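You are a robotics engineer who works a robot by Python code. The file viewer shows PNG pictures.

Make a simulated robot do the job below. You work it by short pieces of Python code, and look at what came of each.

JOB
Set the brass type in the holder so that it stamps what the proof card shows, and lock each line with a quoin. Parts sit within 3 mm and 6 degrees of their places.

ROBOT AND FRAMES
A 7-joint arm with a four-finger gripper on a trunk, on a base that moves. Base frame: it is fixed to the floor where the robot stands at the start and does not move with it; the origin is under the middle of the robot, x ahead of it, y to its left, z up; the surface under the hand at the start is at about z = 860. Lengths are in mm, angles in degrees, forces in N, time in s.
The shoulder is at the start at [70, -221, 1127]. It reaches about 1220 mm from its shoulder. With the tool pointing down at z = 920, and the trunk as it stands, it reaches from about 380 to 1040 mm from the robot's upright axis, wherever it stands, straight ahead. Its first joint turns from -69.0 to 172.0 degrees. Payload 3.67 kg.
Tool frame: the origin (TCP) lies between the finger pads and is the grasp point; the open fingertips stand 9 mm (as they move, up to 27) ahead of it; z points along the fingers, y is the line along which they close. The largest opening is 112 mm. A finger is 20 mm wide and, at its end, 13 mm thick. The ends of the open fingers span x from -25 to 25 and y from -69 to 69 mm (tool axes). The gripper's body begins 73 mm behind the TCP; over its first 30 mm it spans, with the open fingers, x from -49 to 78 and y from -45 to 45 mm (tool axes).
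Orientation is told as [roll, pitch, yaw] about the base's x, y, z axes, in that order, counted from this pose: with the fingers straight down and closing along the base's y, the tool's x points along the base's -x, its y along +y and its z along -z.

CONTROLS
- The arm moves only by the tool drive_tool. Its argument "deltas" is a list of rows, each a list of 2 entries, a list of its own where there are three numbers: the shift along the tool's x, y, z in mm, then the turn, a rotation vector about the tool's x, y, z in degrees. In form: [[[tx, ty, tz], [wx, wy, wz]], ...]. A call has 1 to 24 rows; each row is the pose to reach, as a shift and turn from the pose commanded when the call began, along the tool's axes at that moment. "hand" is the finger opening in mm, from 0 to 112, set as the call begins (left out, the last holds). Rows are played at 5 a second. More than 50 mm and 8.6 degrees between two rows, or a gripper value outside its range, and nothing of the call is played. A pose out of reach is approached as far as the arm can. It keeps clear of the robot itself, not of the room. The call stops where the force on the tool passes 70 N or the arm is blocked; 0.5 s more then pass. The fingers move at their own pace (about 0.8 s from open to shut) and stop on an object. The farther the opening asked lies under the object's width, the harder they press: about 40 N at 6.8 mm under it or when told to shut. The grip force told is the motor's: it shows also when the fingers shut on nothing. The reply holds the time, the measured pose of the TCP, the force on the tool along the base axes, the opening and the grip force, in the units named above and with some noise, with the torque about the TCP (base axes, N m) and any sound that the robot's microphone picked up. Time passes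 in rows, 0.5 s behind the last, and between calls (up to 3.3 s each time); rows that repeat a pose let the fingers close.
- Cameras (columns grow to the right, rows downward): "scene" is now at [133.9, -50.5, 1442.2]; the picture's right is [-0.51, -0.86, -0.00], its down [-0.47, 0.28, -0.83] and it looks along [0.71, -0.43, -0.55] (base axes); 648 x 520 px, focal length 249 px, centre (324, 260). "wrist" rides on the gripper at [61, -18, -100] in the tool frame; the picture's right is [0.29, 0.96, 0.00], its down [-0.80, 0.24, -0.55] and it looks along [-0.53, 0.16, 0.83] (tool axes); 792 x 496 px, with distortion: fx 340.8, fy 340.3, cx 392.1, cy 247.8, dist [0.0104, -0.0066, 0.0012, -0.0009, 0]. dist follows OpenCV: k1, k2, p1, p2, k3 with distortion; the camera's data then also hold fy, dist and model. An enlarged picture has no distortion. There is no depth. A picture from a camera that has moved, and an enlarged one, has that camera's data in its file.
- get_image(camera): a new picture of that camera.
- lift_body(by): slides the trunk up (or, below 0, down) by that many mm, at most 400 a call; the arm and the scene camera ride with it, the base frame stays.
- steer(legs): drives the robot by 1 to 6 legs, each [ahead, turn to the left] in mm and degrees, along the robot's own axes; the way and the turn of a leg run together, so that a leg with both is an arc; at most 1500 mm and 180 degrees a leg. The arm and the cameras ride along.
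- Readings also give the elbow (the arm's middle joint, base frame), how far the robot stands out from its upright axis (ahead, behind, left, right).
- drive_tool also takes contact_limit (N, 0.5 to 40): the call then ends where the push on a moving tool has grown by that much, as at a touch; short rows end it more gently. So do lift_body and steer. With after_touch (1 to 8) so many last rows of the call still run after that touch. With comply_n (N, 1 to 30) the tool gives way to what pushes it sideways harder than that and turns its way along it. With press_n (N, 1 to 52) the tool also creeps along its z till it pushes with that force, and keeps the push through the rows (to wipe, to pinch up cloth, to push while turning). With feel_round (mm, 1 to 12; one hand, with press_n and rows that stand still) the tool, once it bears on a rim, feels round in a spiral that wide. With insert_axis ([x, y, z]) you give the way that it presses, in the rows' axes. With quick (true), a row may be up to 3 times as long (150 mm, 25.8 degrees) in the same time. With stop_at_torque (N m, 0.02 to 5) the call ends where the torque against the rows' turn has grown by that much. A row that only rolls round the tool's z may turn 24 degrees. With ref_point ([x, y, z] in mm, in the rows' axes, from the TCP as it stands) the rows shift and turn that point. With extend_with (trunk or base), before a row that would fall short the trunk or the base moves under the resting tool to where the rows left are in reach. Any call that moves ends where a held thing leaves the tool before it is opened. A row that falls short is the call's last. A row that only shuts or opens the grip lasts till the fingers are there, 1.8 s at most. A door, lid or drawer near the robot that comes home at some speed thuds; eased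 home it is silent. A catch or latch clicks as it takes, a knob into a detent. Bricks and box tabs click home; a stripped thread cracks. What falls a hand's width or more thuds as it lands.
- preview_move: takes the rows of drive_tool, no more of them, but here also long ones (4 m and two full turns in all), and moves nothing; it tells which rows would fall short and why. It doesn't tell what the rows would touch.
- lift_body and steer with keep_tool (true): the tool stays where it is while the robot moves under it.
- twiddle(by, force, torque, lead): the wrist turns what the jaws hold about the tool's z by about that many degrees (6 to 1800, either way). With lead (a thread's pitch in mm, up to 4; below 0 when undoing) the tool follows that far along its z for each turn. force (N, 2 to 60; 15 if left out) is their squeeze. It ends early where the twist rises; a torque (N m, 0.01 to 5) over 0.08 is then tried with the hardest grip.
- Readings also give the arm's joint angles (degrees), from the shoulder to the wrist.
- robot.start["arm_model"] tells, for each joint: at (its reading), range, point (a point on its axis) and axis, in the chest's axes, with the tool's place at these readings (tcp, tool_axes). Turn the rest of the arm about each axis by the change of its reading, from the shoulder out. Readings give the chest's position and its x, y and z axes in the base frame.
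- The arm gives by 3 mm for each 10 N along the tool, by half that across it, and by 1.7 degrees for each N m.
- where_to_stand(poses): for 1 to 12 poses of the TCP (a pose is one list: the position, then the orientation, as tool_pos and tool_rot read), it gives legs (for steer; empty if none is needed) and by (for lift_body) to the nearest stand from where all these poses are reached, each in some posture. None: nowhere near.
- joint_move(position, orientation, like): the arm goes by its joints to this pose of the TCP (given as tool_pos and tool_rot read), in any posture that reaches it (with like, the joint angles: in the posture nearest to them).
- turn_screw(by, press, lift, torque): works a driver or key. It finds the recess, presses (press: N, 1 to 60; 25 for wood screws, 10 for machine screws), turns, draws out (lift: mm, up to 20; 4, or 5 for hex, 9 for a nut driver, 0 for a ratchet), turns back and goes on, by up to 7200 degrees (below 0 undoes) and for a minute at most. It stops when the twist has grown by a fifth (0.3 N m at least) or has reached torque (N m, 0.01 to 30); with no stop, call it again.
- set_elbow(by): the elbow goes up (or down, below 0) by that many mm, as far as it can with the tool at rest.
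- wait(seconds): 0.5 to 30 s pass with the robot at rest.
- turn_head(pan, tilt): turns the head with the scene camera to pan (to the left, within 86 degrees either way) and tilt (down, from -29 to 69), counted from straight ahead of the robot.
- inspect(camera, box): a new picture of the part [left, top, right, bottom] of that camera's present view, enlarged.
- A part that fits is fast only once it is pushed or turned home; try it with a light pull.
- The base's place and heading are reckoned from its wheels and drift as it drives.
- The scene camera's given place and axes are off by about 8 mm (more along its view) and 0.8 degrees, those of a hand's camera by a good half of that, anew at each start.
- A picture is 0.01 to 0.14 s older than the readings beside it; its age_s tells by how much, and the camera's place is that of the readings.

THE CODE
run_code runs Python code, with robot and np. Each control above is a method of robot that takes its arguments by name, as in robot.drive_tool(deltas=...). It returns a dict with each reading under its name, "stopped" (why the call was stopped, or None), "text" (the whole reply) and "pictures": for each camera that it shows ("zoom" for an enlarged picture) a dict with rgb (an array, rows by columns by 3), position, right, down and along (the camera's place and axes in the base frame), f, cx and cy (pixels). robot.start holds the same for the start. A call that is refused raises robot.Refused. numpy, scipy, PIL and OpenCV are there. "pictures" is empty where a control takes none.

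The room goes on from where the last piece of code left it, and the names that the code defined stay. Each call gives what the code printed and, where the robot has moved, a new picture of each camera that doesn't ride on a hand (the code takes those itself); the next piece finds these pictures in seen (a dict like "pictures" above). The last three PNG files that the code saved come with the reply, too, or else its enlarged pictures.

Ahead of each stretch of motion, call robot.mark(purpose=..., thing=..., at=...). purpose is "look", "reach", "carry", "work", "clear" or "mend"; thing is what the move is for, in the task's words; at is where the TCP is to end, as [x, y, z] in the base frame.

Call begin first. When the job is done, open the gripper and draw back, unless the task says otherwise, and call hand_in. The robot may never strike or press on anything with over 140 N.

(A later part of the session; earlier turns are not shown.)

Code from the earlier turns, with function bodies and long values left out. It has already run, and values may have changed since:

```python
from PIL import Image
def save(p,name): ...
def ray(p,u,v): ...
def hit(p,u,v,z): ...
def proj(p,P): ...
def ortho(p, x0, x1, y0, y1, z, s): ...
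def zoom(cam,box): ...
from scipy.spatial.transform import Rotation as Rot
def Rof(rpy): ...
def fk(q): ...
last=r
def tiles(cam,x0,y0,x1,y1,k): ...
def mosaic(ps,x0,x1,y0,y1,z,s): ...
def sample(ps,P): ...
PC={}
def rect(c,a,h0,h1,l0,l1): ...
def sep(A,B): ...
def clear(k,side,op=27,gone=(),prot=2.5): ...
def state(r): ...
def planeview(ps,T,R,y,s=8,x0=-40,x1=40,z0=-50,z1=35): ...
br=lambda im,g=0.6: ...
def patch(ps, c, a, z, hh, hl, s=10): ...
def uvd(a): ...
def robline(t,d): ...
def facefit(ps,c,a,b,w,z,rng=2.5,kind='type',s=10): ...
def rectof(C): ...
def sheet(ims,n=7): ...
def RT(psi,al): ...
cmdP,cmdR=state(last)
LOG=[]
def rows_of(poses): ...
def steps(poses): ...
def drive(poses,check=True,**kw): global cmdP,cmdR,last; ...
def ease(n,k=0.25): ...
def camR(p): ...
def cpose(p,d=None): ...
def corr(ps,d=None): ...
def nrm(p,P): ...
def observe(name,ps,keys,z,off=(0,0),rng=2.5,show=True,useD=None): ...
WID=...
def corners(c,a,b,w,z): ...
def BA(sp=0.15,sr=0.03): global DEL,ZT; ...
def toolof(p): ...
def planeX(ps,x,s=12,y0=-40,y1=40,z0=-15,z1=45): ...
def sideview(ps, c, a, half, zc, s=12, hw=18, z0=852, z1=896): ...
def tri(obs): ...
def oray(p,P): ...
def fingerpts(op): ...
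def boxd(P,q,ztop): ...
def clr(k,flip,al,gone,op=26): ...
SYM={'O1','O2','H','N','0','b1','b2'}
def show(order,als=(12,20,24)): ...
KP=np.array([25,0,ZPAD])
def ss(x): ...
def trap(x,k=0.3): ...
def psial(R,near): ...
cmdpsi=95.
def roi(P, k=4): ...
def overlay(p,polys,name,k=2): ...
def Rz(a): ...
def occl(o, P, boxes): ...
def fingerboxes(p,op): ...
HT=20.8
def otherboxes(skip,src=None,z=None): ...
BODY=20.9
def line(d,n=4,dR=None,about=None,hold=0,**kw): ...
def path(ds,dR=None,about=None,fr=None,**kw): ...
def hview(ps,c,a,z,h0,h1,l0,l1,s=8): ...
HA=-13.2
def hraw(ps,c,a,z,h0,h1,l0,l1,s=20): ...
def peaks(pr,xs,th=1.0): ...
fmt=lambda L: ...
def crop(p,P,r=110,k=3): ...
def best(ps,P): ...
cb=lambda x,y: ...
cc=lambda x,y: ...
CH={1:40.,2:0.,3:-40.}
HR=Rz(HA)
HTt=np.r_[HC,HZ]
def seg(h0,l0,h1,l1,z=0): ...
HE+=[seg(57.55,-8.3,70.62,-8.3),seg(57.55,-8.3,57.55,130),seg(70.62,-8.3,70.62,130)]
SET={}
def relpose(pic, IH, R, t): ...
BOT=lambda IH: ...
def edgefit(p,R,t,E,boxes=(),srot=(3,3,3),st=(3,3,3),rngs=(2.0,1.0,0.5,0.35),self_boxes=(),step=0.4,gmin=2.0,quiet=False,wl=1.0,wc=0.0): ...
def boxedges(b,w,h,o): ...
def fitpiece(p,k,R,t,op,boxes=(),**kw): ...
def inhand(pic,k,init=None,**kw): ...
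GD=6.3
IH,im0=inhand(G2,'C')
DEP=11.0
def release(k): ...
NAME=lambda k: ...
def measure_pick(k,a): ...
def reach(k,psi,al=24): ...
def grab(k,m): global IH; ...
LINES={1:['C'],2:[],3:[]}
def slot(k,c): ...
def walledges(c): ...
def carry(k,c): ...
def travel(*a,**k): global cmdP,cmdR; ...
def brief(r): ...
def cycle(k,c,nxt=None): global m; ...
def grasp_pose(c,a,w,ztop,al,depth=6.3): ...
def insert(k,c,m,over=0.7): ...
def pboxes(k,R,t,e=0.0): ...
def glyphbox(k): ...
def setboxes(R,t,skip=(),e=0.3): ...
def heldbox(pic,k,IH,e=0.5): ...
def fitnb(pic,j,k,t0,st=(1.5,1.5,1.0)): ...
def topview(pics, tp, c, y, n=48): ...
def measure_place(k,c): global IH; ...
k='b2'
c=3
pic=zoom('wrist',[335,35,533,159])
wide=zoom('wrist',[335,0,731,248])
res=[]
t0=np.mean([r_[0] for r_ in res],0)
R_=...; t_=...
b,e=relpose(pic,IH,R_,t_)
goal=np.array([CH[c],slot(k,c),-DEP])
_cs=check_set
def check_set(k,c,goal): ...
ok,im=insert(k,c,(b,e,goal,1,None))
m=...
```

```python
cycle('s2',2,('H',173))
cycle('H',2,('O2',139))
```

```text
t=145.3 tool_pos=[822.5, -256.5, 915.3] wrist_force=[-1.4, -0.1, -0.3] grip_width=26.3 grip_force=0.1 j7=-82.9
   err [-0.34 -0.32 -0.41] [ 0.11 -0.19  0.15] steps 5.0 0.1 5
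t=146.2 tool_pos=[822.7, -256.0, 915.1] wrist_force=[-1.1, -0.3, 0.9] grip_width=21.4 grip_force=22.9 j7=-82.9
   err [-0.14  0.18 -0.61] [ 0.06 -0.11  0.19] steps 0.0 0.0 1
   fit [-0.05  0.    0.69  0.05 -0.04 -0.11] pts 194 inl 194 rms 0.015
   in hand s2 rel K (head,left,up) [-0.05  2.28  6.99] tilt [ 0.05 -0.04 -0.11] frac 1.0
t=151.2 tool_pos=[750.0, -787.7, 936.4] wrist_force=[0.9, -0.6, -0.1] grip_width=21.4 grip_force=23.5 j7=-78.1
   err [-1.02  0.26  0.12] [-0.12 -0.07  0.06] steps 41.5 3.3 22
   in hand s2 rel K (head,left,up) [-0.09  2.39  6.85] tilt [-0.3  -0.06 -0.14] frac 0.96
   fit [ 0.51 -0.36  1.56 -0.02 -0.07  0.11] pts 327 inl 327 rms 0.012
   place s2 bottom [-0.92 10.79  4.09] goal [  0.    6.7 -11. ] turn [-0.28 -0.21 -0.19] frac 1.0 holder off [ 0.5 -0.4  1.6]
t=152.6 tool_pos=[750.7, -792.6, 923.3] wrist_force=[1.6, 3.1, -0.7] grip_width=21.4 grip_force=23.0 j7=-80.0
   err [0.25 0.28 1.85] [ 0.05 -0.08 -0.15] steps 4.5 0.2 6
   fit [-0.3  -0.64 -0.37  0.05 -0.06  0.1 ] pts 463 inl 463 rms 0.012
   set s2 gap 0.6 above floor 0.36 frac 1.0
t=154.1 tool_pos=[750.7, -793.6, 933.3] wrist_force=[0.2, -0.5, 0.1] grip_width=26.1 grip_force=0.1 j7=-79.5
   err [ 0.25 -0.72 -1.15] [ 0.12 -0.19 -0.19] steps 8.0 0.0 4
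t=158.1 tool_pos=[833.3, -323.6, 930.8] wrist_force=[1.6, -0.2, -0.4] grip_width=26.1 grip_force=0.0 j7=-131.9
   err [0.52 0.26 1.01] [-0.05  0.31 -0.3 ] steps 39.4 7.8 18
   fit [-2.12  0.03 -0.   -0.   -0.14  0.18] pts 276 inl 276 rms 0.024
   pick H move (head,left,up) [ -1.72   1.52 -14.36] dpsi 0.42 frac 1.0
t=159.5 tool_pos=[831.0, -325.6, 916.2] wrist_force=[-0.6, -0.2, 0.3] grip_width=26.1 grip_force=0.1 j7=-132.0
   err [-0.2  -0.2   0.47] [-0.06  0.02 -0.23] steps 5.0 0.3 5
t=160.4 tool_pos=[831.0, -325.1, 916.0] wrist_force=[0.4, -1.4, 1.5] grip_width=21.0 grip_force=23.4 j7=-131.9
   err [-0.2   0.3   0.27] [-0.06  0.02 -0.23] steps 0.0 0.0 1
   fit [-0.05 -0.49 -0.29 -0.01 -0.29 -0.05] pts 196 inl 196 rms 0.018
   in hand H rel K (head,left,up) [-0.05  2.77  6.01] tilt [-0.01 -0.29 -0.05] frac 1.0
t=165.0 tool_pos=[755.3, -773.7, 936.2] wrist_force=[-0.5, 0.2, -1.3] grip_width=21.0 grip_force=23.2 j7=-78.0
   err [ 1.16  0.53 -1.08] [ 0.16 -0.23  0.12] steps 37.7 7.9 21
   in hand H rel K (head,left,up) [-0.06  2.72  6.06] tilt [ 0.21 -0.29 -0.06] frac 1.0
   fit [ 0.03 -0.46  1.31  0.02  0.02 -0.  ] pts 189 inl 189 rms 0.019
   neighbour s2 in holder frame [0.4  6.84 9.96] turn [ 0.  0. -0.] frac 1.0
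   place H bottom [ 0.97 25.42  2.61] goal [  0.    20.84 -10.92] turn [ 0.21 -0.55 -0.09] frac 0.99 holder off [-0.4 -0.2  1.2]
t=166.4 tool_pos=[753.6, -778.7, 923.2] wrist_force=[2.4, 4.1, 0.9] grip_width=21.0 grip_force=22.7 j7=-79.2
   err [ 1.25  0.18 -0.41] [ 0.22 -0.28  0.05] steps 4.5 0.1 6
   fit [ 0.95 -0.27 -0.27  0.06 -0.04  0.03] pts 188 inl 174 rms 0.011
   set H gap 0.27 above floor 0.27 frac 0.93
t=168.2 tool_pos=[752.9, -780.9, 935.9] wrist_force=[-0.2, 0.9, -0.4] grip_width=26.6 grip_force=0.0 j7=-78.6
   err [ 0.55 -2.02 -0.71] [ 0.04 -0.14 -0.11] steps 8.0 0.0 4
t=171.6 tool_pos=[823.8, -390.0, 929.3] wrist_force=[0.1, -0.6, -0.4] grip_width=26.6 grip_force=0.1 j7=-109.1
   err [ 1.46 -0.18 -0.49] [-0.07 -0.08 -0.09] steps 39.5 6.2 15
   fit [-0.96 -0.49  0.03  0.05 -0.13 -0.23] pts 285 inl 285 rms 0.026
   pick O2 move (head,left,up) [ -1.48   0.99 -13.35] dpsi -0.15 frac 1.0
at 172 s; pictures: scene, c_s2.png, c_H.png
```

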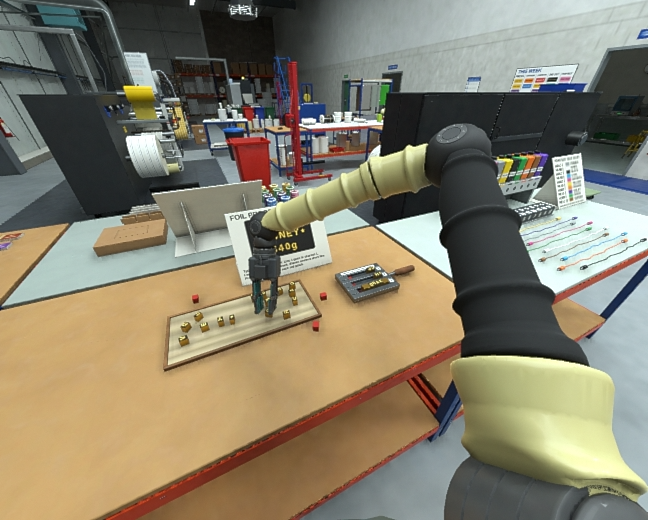

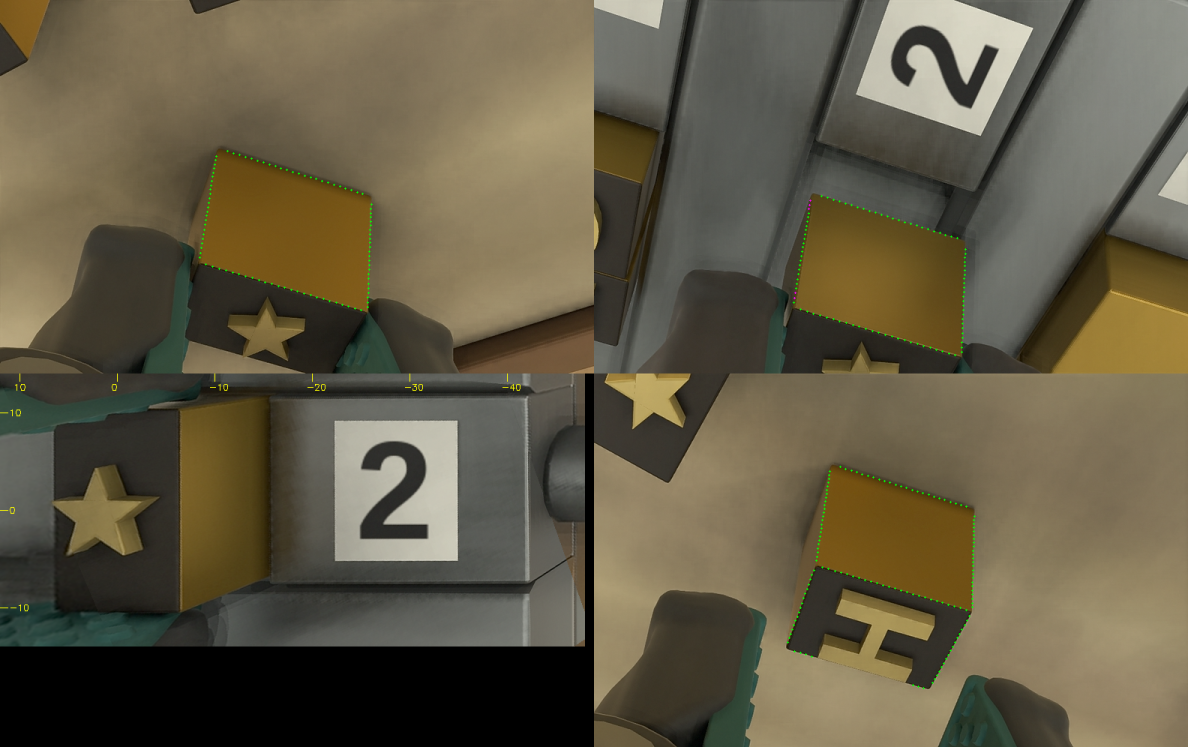

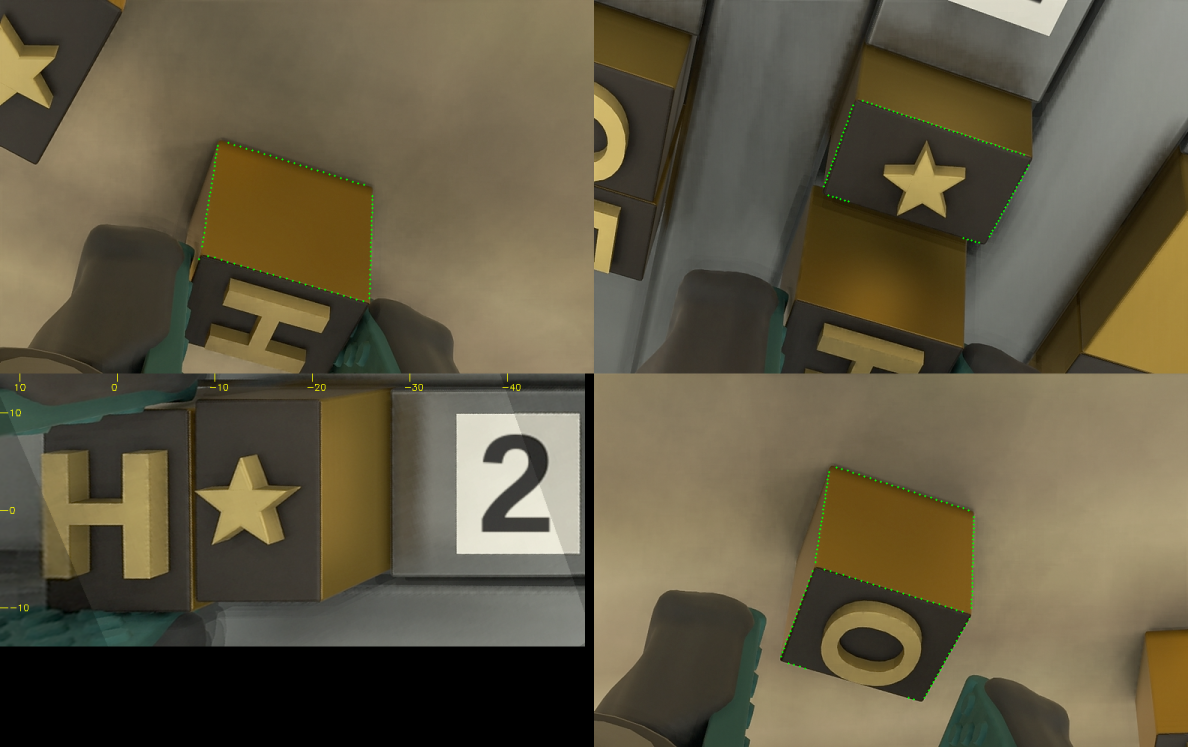

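```python
def reach(k,psi,al=24):
    q=PC[k]; a=q['a']+180*round((psi-90-q['a'])/180); assert k in SYM or round((a-q['a'])/180)%2==0
    T,R=grasp_pose(q['c']+[-1.2,-1.2],a,WID[k],ZT,al,GD)
    robot.mark(purpose='reach',thing='type '+NAME(k),at=[float(x) for x in T])
    travel(T+[0,0,14],R,a+90,apex=922,n0=0,n1=1)
    return measure_pick(k,a)
cycle('O2',2,('N',79))
cycle('N',2,('E1',-5))
```

```text
t=173.0 tool_pos=[822.6, -392.1, 915.9] wrist_force=[-0.5, 0.0, 0.0] grip_width=26.6 grip_force=0.1 j7=-108.8
   err [ 1.52 -1.77 -0.39] [-0.05 -0.05  0.08] steps 4.7 0.1 5
t=173.9 tool_pos=[821.0, -391.9, 916.1] wrist_force=[1.0, 1.5, 1.1] grip_width=21.1 grip_force=22.6 j7=-108.8
   err [-0.08 -1.57 -0.19] [-0.04 -0.19  0.04] steps 0.0 0.0 1
   fit [-0.05 -0.05 -0.75 -0.01 -0.29 -0.12] pts 196 inl 196 rms 0.021
   in hand O2 rel K (head,left,up) [-0.05  4.25  5.55] tilt [-0.01 -0.29 -0.12] frac 1.0
t=177.7 tool_pos=[757.9, -760.1, 936.7] wrist_force=[-0.1, 0.4, -1.5] grip_width=21.1 grip_force=22.6 j7=-77.0
   err [ 0.43 -0.04 -1.  ] [ 0.03 -0.01 -0.1 ] steps 40.4 6.7 17
   in hand O2 rel K (head,left,up) [-0.08  4.24  5.59] tilt [ 0.25 -0.3  -0.15] frac 1.0
   fit [-0.42 -1.04  1.6   0.09 -0.08  0.25] pts 205 inl 179 rms 0.021
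   neighbour H in holder frame [-0.32 20.71 10.14] turn [ 0.1 -0.1  0.3] frac 0.87
   place O2 bottom [-0.39 41.34  3.32] goal [  0.    36.71 -10.83] turn [ 0.27 -0.44 -0.24] frac 0.88 holder off [-0.1 -0.7  1.3]
t=179.0 tool_pos=[756.6, -762.7, 931.3] wrist_force=[-1.6, 0.3, 0.4] grip_width=21.1 grip_force=22.8 stopped=stopped in row 4: the force on the tool changed by as much as was asked; the commanded pose now lies on the row's line, as far along as the tool got j7=-77.6
   err [0. 0. 0.] [0. 0. 0.] steps 4.5 0.2 6
   fit [ 1.92 -0.52 -0.35 -0.01 -0.03 -0.06] pts 146 inl 103 rms 0.024
   set O2 gap 0.52 above floor 0.35 frac 0.71
t=180.3 tool_pos=[757.0, -763.3, 944.4] wrist_force=[0.6, 1.0, -0.1] grip_width=26.1 grip_force=0.0 j7=-77.1
   err [ 0.4 -0.6  0.1] [-0.   0.  -0.1] steps 8.0 0.0 4
t=183.8 tool_pos=[921.5, -377.0, 929.0] wrist_force=[0.3, 0.5, -0.5] grip_width=26.1 grip_force=0.0 j7=-57.2
   err [-1.08 -0.32 -0.79] [-0.1   0.02  0.  ] steps 38.9 0.2 16
   fit [-0.51  0.4  -0.44  0.05 -0.14  0.21] pts 214 inl 214 rms 0.025
   pick N move (head,left,up) [  1.66   1.04 -13.22] dpsi 0.1 frac 1.0
t=185.2 tool_pos=[923.4, -375.6, 914.2] wrist_force=[1.1, 0.0, -0.7] grip_width=26.1 grip_force=0.0 j7=-57.7
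   err [-0.67  0.48 -2.13] [-0.07  0.01  0.5 ] steps 4.6 0.1 5
t=186.0 tool_pos=[923.0, -375.8, 914.6] wrist_force=[-0.4, -0.5, -0.6] grip_width=21.3 grip_force=23.6 j7=-57.7
   err [-1.07  0.28 -1.73] [-0.07  0.01  0.3 ] steps 0.0 0.0 1
   fit [-0.03 -0.46  0.96 -0.07 -0.09 -0.03] pts 168 inl 157 rms 0.015
   in hand N rel K (head,left,up) [-0.03  2.83  7.26] tilt [-0.07 -0.09 -0.03] frac 0.93
t=190.0 tool_pos=[761.8, -744.0, 933.9] wrist_force=[0.2, -0.6, -0.6] grip_width=21.3 grip_force=23.5 j7=-76.3
   err [ 0.27 -1.04 -2.1 ] [-0.17  0.04  0.1 ] steps 39.8 0.2 18
   in hand N rel K (head,left,up) [-0.05  2.85  7.23] tilt [-0.08 -0.09 -0.04] frac 1.0
   fit [ 0.95 -0.82  0.19  0.06  0.03 -0.27] pts 221 inl 219 rms 0.026
   neighbour O2 in holder frame [ 0.28 37.7   9.89] turn [ 0.1  0.  -0.3] frac 0.99
   place N bottom [ 0.53 56.4   2.54] goal [  0.    53.7  -10.95] turn [-0.07 -0.11  0.13] frac 0.99 holder off [ 0.7 -1.3  0.1]
t=191.4 tool_pos=[761.2, -746.8, 923.0] wrist_force=[-0.1, 0.2, -1.1] grip_width=21.3 grip_force=23.1 j7=-76.9
   err [ 0.87 -0.3   0.92] [-0.08 -0.07  0.16] steps 4.5 0.1 6
   fit [ 0.55 -1.17 -1.19  0.   -0.06  0.15] pts 200 inl 173 rms 0.012
   set N gap 1.17 above floor 1.19 frac 0.86
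t=193.1 tool_pos=[760.7, -747.3, 934.9] wrist_force=[-0.6, -0.2, 0.4] grip_width=26.2 grip_force=0.1 j7=-76.5
   err [ 0.37 -0.8  -0.18] [-0.08 -0.07  0.16] steps 8.0 0.0 4
t=197.6 tool_pos=[896.0, -220.4, 928.3] wrist_force=[-0.3, 0.2, 0.1] grip_width=26.2 grip_force=0.1 j7=75.2
   err [-1.1   1.76 -1.49] [-0.17  0.12  0.02] steps 39.9 6.0 20
   fit [ 1.67 -0.74  0.08  0.09 -0.17  0.12] pts 254 inl 254 rms 0.026
   pick E1 move (head,left,up) [  1.12   3.28 -13.53] dpsi -0.07 frac 1.0
at 198 s; pictures: scene, c_O2.png, c_N.png
```

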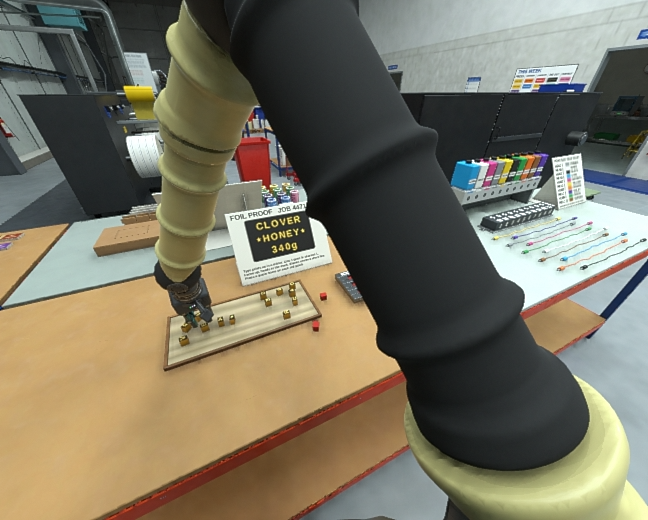

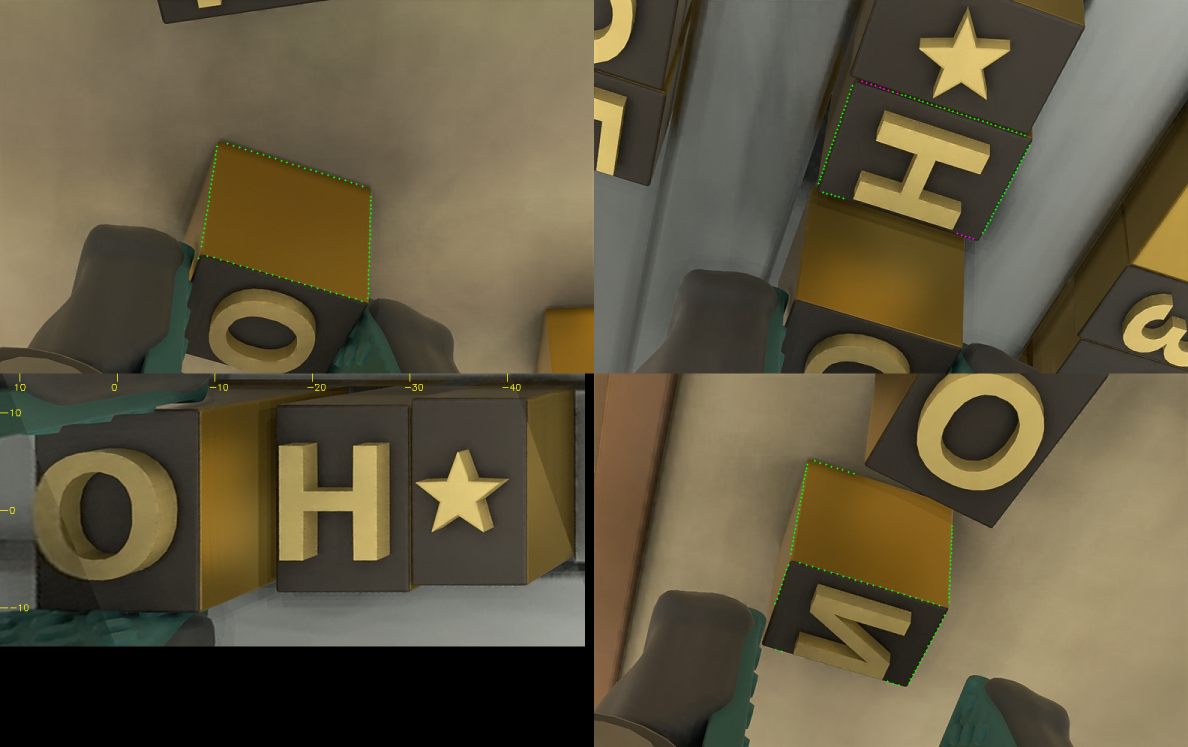

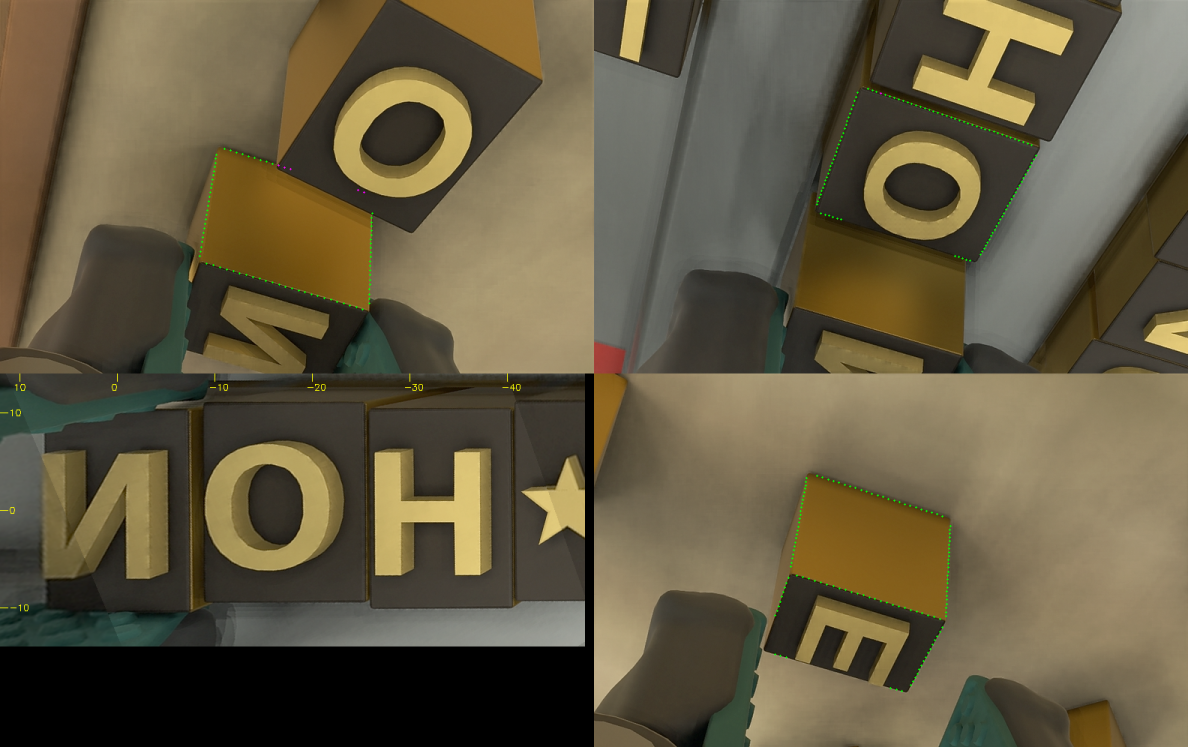

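```python
def insert(k,c,m,over=1.0):
    b,e,goal,fr,im=m
    assert fr>0.7 and abs(b[0]-goal[0])<3 and 1<b[1]-goal[1]<6.5 and 12<b[2]-goal[2]<19 and abs(e).max()<2.5,'check the place'
    over=over+EXTRA.get(k,0); z0=last['tool_pos'][2]; P0=cmdP+cmdR@BOT(IH)
    pts=[(0,2.2,DEP+1.5),(0,1.8,DEP-2.0),(0,1.5,4.5),(0,1.2,1.0),(0,0.3,0.2),(0,0.15-over/2,0.1),(0,-over,0.0)]
    r=path([HR@(goal+p_-b) for p_ in pts],dR=HR@Rot.from_euler('xyz',[-0.6*e[0],0,-e[2]],degrees=True).as_matrix()@HR.T,about=BOT(IH),fr=[0.8,1],contact_limit=8)
    left=(b[2]-goal[2])-(z0-r['tool_pos'][2]); print('   short of the floor by reading',round(left,1))
    if left>2.8 or (r['stopped'] and int(r['stopped'].split('row ')[1][0])<=5):
        pic=zoom('wrist',[325,70,523,194]); return False,br(pic['rgb'],0.8)
    ok,im=check_set(k,c,goal)
    return ok,im
EXTRA={'E1':1.3}
def reach(k,psi,al=24):
    q=PC[k]; a=q['a']+180*round((psi-90-q['a'])/180); assert k in SYM or round((a-q['a'])/180)%2==0
    T,R=grasp_pose(q['c']+PO,a,WID[k],ZT,al,GD)
    robot.mark(purpose='reach',thing='type '+NAME(k),at=[float(x) for x in T])
    travel(T+[0,0,14],R,a+90,apex=922,n0=0,n1=1)
    m=measure_pick(k,a)
    if m[2]>0.85: PO[:]+=0.4*m[0][:2]
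    return m
PO=np.array([0.3,-1.2])
cycle('E1',2,('Y',-104))
```

```text
t=198.9 tool_pos=[899.7, -222.4, 916.0] wrist_force=[0.0, 0.6, 0.1] grip_width=26.2 grip_force=0.0 j7=76.2
   err [-0.23  0.67  0.19] [-0.03  0.07  0.12] steps 4.7 0.0 5
t=199.7 tool_pos=[899.8, -222.7, 916.2] wrist_force=[-0.4, 0.1, 0.8] grip_width=21.2 grip_force=24.1 j7=76.1
   err [-0.13  0.37  0.39] [0.16 0.16 0.1 ] steps 0.0 0.0 1
   fit [-0.08 -0.55 -0.15  0.08 -0.25 -0.11] pts 196 inl 195 rms 0.02
   in hand E1 rel K (head,left,up) [-0.08  2.25  6.15] tilt [ 0.08 -0.25 -0.12] frac 0.99
t=204.6 tool_pos=[764.7, -729.7, 936.5] wrist_force=[-0.6, 0.7, -0.4] grip_width=21.2 grip_force=23.1 j7=-72.8
   err [-0.43 -2.13 -0.61] [-0.03  0.19  0.18] steps 40.7 6.3 22
   in hand E1 rel K (head,left,up) [-0.09  2.22  6.16] tilt [ 0.18 -0.26 -0.13] frac 1.0
   fit [-0.03 -1.21  0.77  0.1  -0.05 -0.01] pts 205 inl 181 rms 0.022
   neighbour N in holder frame [-0.29 54.    9.99] turn [ 0.1 -0.1 -0. ] frac 0.88
   place E1 bottom [-6.000e-02  7.169e+01  4.080e+00] goal [  0.    68.5  -10.91] turn [ 0.17 -0.08  0.07] frac 0.76 holder off [ 0.3 -1.2  0.6]
t=206.3 tool_pos=[763.9, -733.5, 922.9] wrist_force=[-0.7, 3.0, -0.5] grip_width=21.2 grip_force=23.1 j7=-73.8
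   err [ 0.06 -0.01  0.98] [0.18 0.09 0.1 ] steps 4.5 0.1 7
   short of the floor by reading 1.4
   fit [-0.68 -0.33 -0.37 -0.   -0.17  0.17] pts 204 inl 174 rms 0.04
   set E1 gap 0.33 above floor 0.37 frac 0.85
t=207.8 tool_pos=[763.6, -733.6, 936.7] wrist_force=[0.0, -0.6, -0.2] grip_width=26.4 grip_force=0.0 j7=-73.2
   err [-0.24 -0.11  1.78] [-0.02 -0.33  0.2 ] steps 8.0 0.0 4
Traceback (most recent call last):
  File "code51", line 18, in reach
    travel(T+[0,0,14],R,a+90,apex=922,n0=0,n1=1)
    ~~~~~~^^^^^^^^^^^^^^^^^^^^^^^^^^^^^^^^^^^^^^
  File "code38", line 5, in travel
    r=_travel(*a,**k)
  File "code18", line 25, in travel
    r=drive(poses,**kw); cmdpsi=psial(cmdR,psi1)[0]; return r
  File "code12", line 26, in drive
    if 'every row is in reach' not in pv['text']: raise RuntimeError(pv['text'])
                                                  ^^^^^^^^^^^^^^^^^^^^^^^^^^^^^^
RuntimeError: would fall short: row 23, 24 (row 23: joint 6, 7 at its end (1 is at the shoulder); short by 1.0 mm and 22.0 degrees; another posture of the arm reaches the last pose; with extend_with the robot looks for a place from which the rows are in reach)
at 208 s; pictures: scene, c_E1.png
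```

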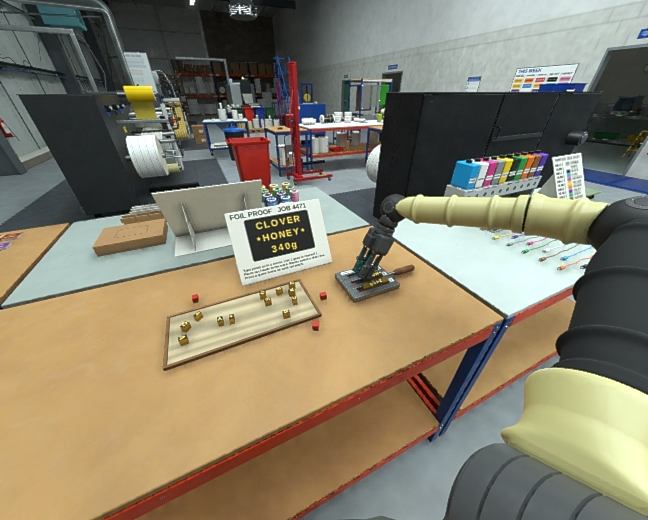

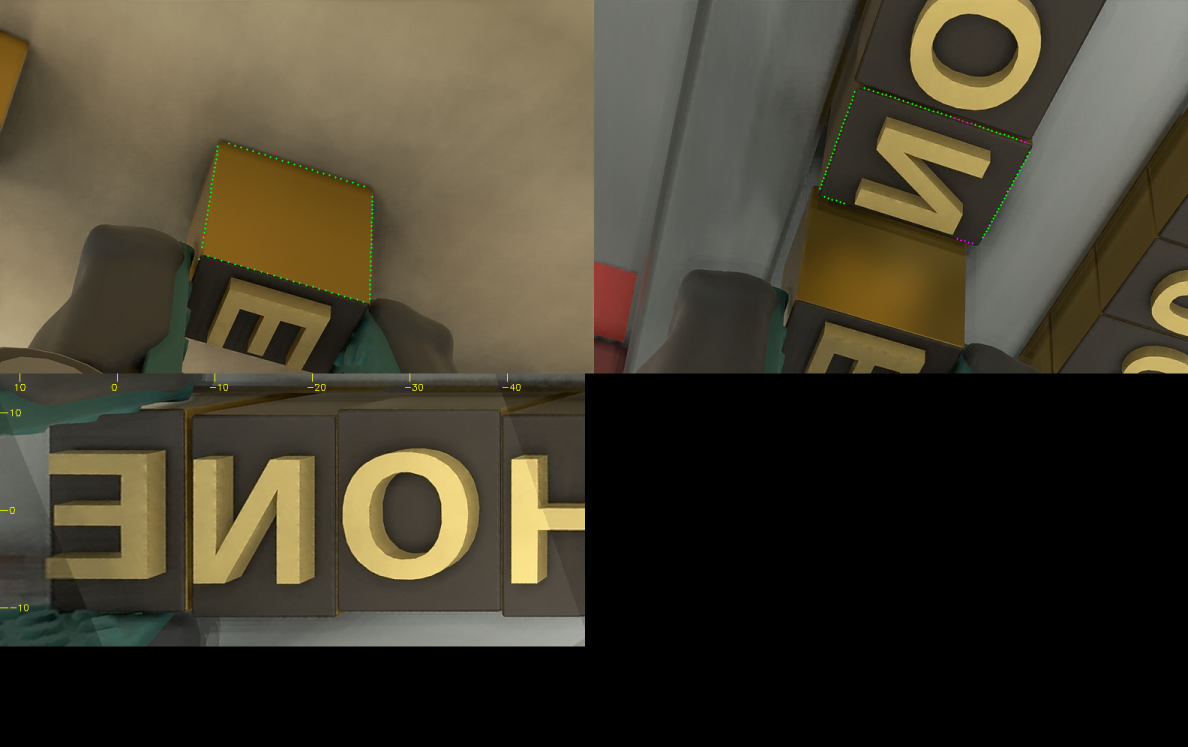

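```python
SET.update({'s2':(2,6.9),'H':(2,20.9),'O2':(2,36.9),'N':(2,52.9),'E1':(2,67.6)})
def mkpath(T1,R1,psi1,apex,n0=0,n1=0,n=None,dip=0,lead=0,P0=None,R0=None,psi0=None):
    P0=cmdP if P0 is None else P0; R0=cmdR if R0 is None else R0
    psi0,al0=psial(R0,cmdpsi if psi0 is None else psi0); psi1,al1=psial(R1,psi1)
    K0=P0+R0@KP; K1=T1+R1@KP
    E0=Rot.from_matrix(R0@RT(psi0,al0).T).as_rotvec(); E1=Rot.from_matrix(R1@RT(psi1,al1).T).as_rotvec()
    if n is None: n=int(np.clip(np.ceil(max(np.linalg.norm(K1-K0)/30,abs(psi1-psi0)/6.0,5))+n0+n1,6,24))
    poses=[]
    for i in range(1,n+1):
        u=float(np.clip((i-n0)/(n-n0-n1),0,1)); h=float(trap(u,0.28)); K=K0+(K1-K0)*h; g=h+lead*np.sin(np.pi*h)/np.pi
        K[2]=K0[2]+(apex-K0[2])*float(ss(i/(n0+2.)))-(apex-K1[2])*float(ss((i-(n-n1-3.))/(n1+3.)))
        R=Rot.from_rotvec(E0*(1-h)+E1*h).as_matrix()@RT(psi0+(psi1-psi0)*g,al0+(al1-al0)*h-dip*np.sin(np.pi*h))
        poses.append((K-R@KP,R))
    return poses
def pv(poses): return robot.preview_move(deltas=rows_of(poses))['text'][:150]
q=PC['Y']; print(last['joint angles'])
for psi,al,dip,lead in ((-104,24,12,0),(-104,24,22,0),(-104,24,0,0.4),(-104,24,0,-0.4),(-104,20,0,0),(256,24,0,0)):
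    a=q['a']+180*round((psi-90-q['a'])/180); T,R=grasp_pose(q['c']+PO,a,15,ZT,al,GD)
    ps=mkpath(T+[0,0,14],R,a+90,922,0,1,dip=dip,lead=lead); print(psi,al,dip,lead,np.round(steps(ps),1),pv(ps))
print([ (l[2]['joint angles']) for l in LOG if l[2]['joint angles'][6]>95][::3])
```

```text
[144.0, 73.5, 26.2, 99.1, -55.1, -68.7, -73.2]
-104 24 12 0 [28.9 11. ] would fall short: row 23, 24 (row 23: joint 6, 7 at its end (1 is at the shoulder); short by 1.0 mm and 22.0 degrees; another posture of the arm reach
-104 24 22 0 [29.3 11.3] would fall short: row 23, 24 (row 23: joint 6, 7 at its end (1 is at the shoulder); short by 1.0 mm and 22.0 degrees; another posture of the arm reach
-104 24 0 0.4 [29.3 14.2] would fall short: row 23, 24 (row 23: joint 6, 7 at its end (1 is at the shoulder); short by 1.0 mm and 22.0 degrees; another posture of the arm reach
-104 24 0 -0.4 [29.3 14.2] would fall short: row 23, 24 (row 23: joint 6, 7 at its end (1 is at the shoulder); short by 1.0 mm and 22.0 degrees; another posture of the arm reach
-104 20 0 0 [28.5 10.9] would fall short: row 23, 24 (row 23: joint 6, 7 at its end (1 is at the shoulder); short by 2.0 mm and 22.0 degrees; another posture of the arm reach
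256 24 0 0 [28.5 10.8] would fall short: row 18, 19, 20, 21, 22, 23, 24 (row 18: joint 6, 7 at its end (1 is at the shoulder); short by 6.0 mm and 3.0 degrees; another postu
[[142.8, -12.5, 7.9, 107.3, -27.6, -42.9, 124.4], [139.3, -11.5, 14.4, 100.2, -42.2, -35.2, 100.1], [130.5, -4.6, 26.5, 88.8, -44.9, -63.4, 140.4]]
at 208 s; pictures: scene
```

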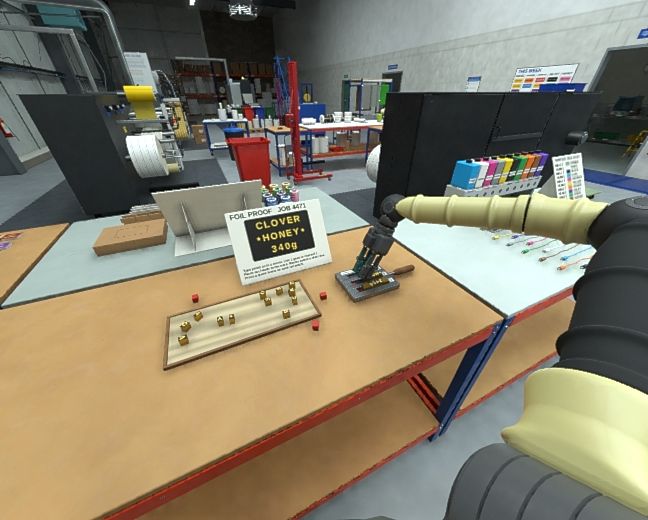

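```python
def rows_of(poses):
    rows=[]; prev=np.zeros(3)
    for p,R in poses:
        v=Rot.from_matrix(cmdR.T@R).as_rotvec(degrees=True); n=np.linalg.norm(v)
        if n>90:
            alt=v*(n-360)/n
            if np.linalg.norm(alt-prev)<np.linalg.norm(v-prev): v=alt
        prev=v; rows.append([[float(x) for x in cmdR.T@(p-cmdP)],[float(x) for x in v]])
    return rows
a=q['a']-360; T,R=grasp_pose(q['c']+PO,a,15,ZT,24,GD)
ps=mkpath(T+[0,0,14],R,a+90,922,0,1); print(pv(ps)); print(np.round([r_[1] for r_ in rows_of(ps)][-4:],1))
```

```text
every row is in reach
[[ 7.180e+01 -1.000e-01  1.618e+02]
 [ 7.280e+01 -1.000e-01  1.642e+02]
 [ 7.320e+01 -1.000e-01  1.649e+02]
 [ 7.320e+01 -1.000e-01  1.649e+02]]
at 208 s; pictures: scene
```

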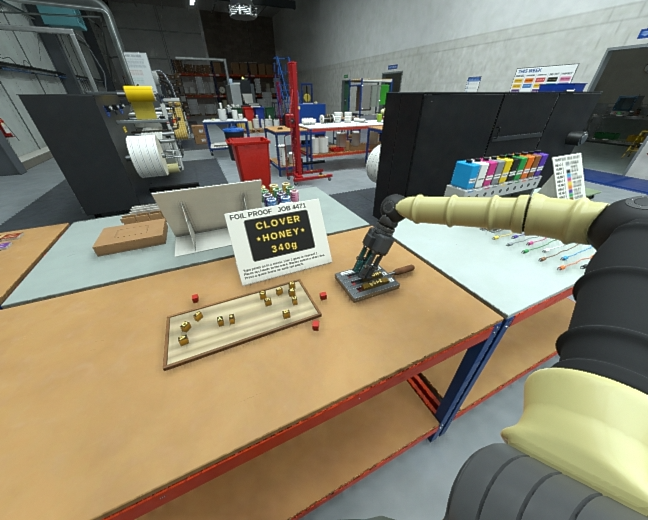

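```python
m=reach('Y',-104)
cycle('Y',2,('s1',-112))
```

```text
t=213.1 tool_pos=[880.3, -274.9, 930.4] wrist_force=[0.8, 0.3, 0.4] grip_width=26.4 grip_force=0.1 j7=153.1
   err [ 0.04 -0.29  0.61] [-0.14 -0.15  0.43] steps 28.4 10.9 24
   fit [-1.89  1.76 -0.24  0.05 -0.17  0.14] pts 268 inl 268 rms 0.026
   pick Y move (head,left,up) [  0.94   0.64 -14.51] dpsi -0.34 frac 1.0
t=214.5 tool_pos=[879.6, -274.7, 915.6] wrist_force=[-0.4, 0.3, 0.2] grip_width=26.4 grip_force=0.0 j7=153.8
   err [0.46 0.38 0.13] [-0.08 -0.02  0.2 ] steps 5.1 0.2 5
t=215.3 tool_pos=[879.1, -274.4, 915.4] wrist_force=[-0.6, 0.5, 0.5] grip_width=21.1 grip_force=23.3 j7=153.8
   err [-0.04  0.68 -0.07] [-0.08 -0.02  0.2 ] steps 0.0 0.0 1
   fit [-0.01  0.68  0.53  0.08 -0.06  0.03] pts 192 inl 192 rms 0.012
   in hand Y rel K (head,left,up) [-0.01  3.95  6.83] tilt [ 0.08 -0.06  0.03] frac 1.0
t=220.6 tool_pos=[768.5, -716.2, 937.2] wrist_force=[-0.2, -0.1, -0.9] grip_width=21.1 grip_force=23.0 j7=-71.1
   err [ 0.65 -0.21  0.75] [-0.06  0.3  -0.08] steps 31.4 12.5 24
   in hand Y rel K (head,left,up) [-0.03  3.85  6.8 ] tilt [-0.01 -0.07  0.02] frac 0.94
   fit [ 1.82 -2.2  -0.12  0.01  0.02  0.07] pts 151 inl 151 rms 0.014
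   neighbour E1 in holder frame [ 0.38 67.6   9.99] turn [0.  0.  0.1] frac 1.0
   place Y bottom [ 0.25 88.31  4.36] goal [  0.   82.1 -10.9] turn [-0.   -0.02 -0.12] frac 0.98 holder off [ 1.4 -2.2 -0.3]
t=222.1 tool_pos=[766.9, -719.9, 921.1] wrist_force=[3.0, 7.1, 0.3] grip_width=21.1 grip_force=22.9 j7=-72.6
   err [ 0.76  3.11 -0.31] [ 0.38 -0.17 -0.19] steps 4.9 0.1 7
   short of the floor by reading -0.8
   fit [ 0.4  -0.56 -0.08  0.04 -0.04  0.13] pts 196 inl 143 rms 0.011
   set Y gap 0.56 above floor 0.08 frac 0.73
t=224.6 tool_pos=[765.6, -721.3, 934.1] wrist_force=[-0.2, 0.8, 0.2] grip_width=26.4 grip_force=0.1 j7=-71.8
   err [-0.54  1.71 -0.31] [ 0.06 -0.19 -0.13] steps 8.0 0.0 4
t=229.9 tool_pos=[865.8, -305.3, 930.4] wrist_force=[1.7, -0.6, 0.1] grip_width=26.4 grip_force=0.0 j7=158.1
   err [-0.47  0.22  0.61] [ 0.    0.   -0.05] steps 25.9 11.4 24
   fit [-0.22  1.64 -1.05  0.04 -0.18  0.2 ] pts 266 inl 266 rms 0.027
   pick s1 move (head,left,up) [  0.15   1.11 -14.68] dpsi 0.07 frac 1.0
at 230 s; pictures: scene, c_Y.png
```

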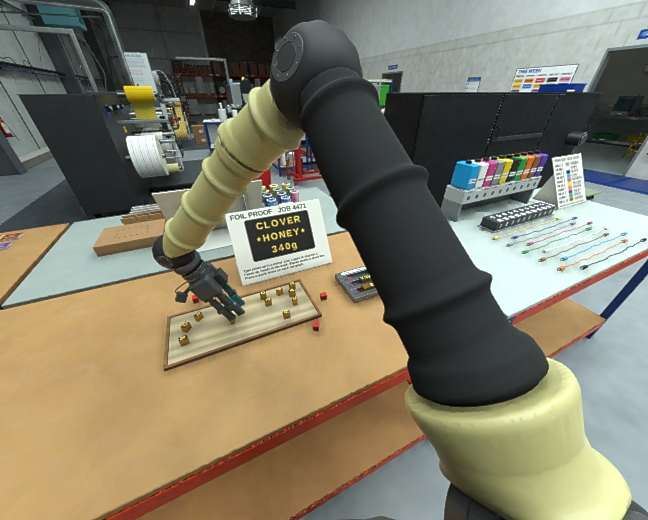

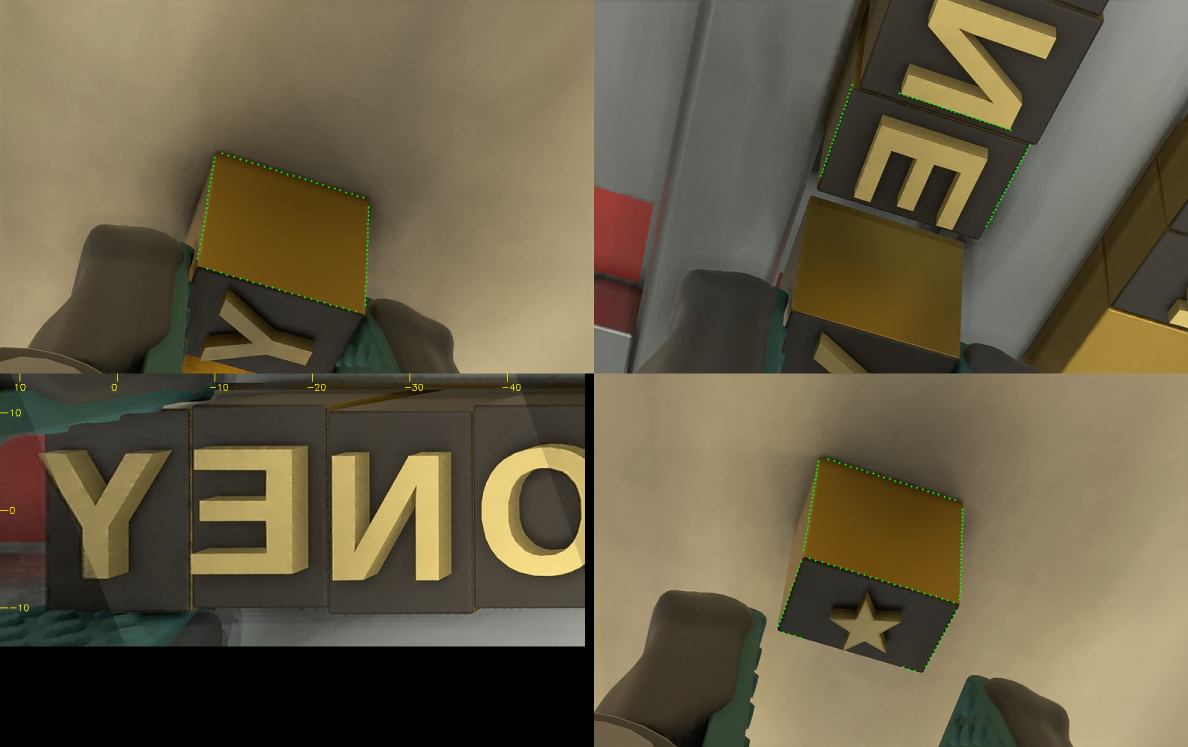

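```python
HOFF=HR@np.array([0.4,-0.9,0.7]); SET['Y']=(2,82.0)
_fitnb=fitnb
def fitnb(pic,j,k,t0,st=(1.5,1.5,1.0)):
    out=[]
    for dy in (0,1.0,-1.0):
        c,y=SET[j]; w=WID[j]-(0.5 if j[0]=='b' else 0.2); b=BODY-(0.35 if j[0]=='b' else 0.0); L=LINES[c]
        E=[seg(s*b/2,-w/2,s*b/2,w/2) for s in (1,-1)]+[seg(-b/2,s*w/2,b/2,s*w/2) for s in (1,-1)]
        sb=glyphbox(j)
        if L.index(j)>0:      # stay off the stretch of edge that the previous glyph comes near
            E=E[:3]+[seg(-b/2,-w/2,-6.0,-w/2),seg(6.0,-w/2,b/2,-w/2)]
        o=edgefit(pic,HR,t0+HR@np.array([CH[c],y+dy,HT-DEP]),E,fingerboxes(pic,21)+heldbox(pic,k,IH,0.0)[1:],self_boxes=sb,srot=(0.2,0.2,0.5),st=st,rngs=(1.8,1.2,0.7,0.4,0.3),wl=0.7,wc=1.0,step=0.2,quiet=True)
        out.append(o)
    ys=[(HR.T@(o[1]-t0))[1]-y for o in out]; i=int(np.argsort(ys)[1]); print('   nb tries',np.round(ys,2),[round(o[3],2) for o in out])
    return out[i]
cycle('s1',2,('O1',-21))
```

```text
t=231.2 tool_pos=[864.9, -305.5, 915.2] wrist_force=[0.8, -0.1, -0.3] grip_width=26.4 grip_force=0.0 j7=158.8
   err [-0.69  0.94 -0.09] [ 0.    0.   -0.01] steps 5.1 0.1 5
t=232.0 tool_pos=[865.2, -305.9, 915.7] wrist_force=[0.0, 1.1, 0.2] grip_width=21.4 grip_force=22.8 j7=158.7
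   err [-0.39  0.54  0.41] [ 0.09 -0.04  0.09] steps 0.0 0.0 1
   fit [-0.02  0.18  0.01  0.08  0.14 -0.08] pts 194 inl 194 rms 0.014
   in hand s1 rel K (head,left,up) [-0.02  2.46  6.31] tilt [ 0.08  0.14 -0.08] frac 1.0
t=237.2 tool_pos=[771.2, -699.9, 936.0] wrist_force=[-0.1, 0.3, -0.1] grip_width=21.4 grip_force=22.8 j7=-69.9
   err [-0.24  1.14 -0.96] [-0.06 -0.27 -0.02] steps 28.1 13.1 24
   in hand s1 rel K (head,left,up) [-0.03  2.3   6.3 ] tilt [ 0.18  0.16 -0.09] frac 0.99
   nb tries [0.01 0.02 0.  ] [np.float64(0.96), np.float64(0.96), np.float64(0.95)]
   neighbour Y in holder frame [-0.31 82.   10.07] turn [-0.1  0.   0.1] frac 0.96
   place s1 bottom [ -0.46 100.39   3.27] goal [  0.    96.   -10.87] turn [ 0.19 -0.22 -0.18] frac 0.67 holder off [ 0.1 -0.9  0.5]
t=238.9 tool_pos=[771.0, -704.6, 922.0] wrist_force=[-1.0, 4.0, -1.2] grip_width=21.4 grip_force=23.5 j7=-71.0
   err [ 0.42  1.35 -0.51] [ 0.36 -0.28 -0.3 ] steps 4.5 0.2 7
   short of the floor by reading 0.1
   nb tries [-0.19 -0.18 -0.2 ] [np.float64(0.84), np.float64(0.85), np.float64(0.86)]
   set s1 gap 0.19 above floor -0.19 frac 0.84
t=240.4 tool_pos=[770.5, -706.4, 934.8] wrist_force=[-0.7, 0.0, -1.2] grip_width=26.8 grip_force=0.0 j7=-70.9
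   err [-0.08 -0.45 -0.71] [ 0.13  0.05 -0.07] steps 8.0 0.0 4
t=244.5 tool_pos=[918.2, -418.7, 928.3] wrist_force=[-0.7, 0.4, 0.3] grip_width=26.8 grip_force=0.0 j7=81.9
   err [-1.04  0.69 -1.49] [-0.09  0.03 -0.15] steps 26.9 8.0 18
   fit [-0.33  1.91 -0.36  0.08 -0.14  0.22] pts 285 inl 285 rms 0.023
   pick O1 move (head,left,up) [ -0.22   0.58 -13.18] dpsi 0.2 frac 1.0
at 244 s; pictures: scene, c_s1.png
```

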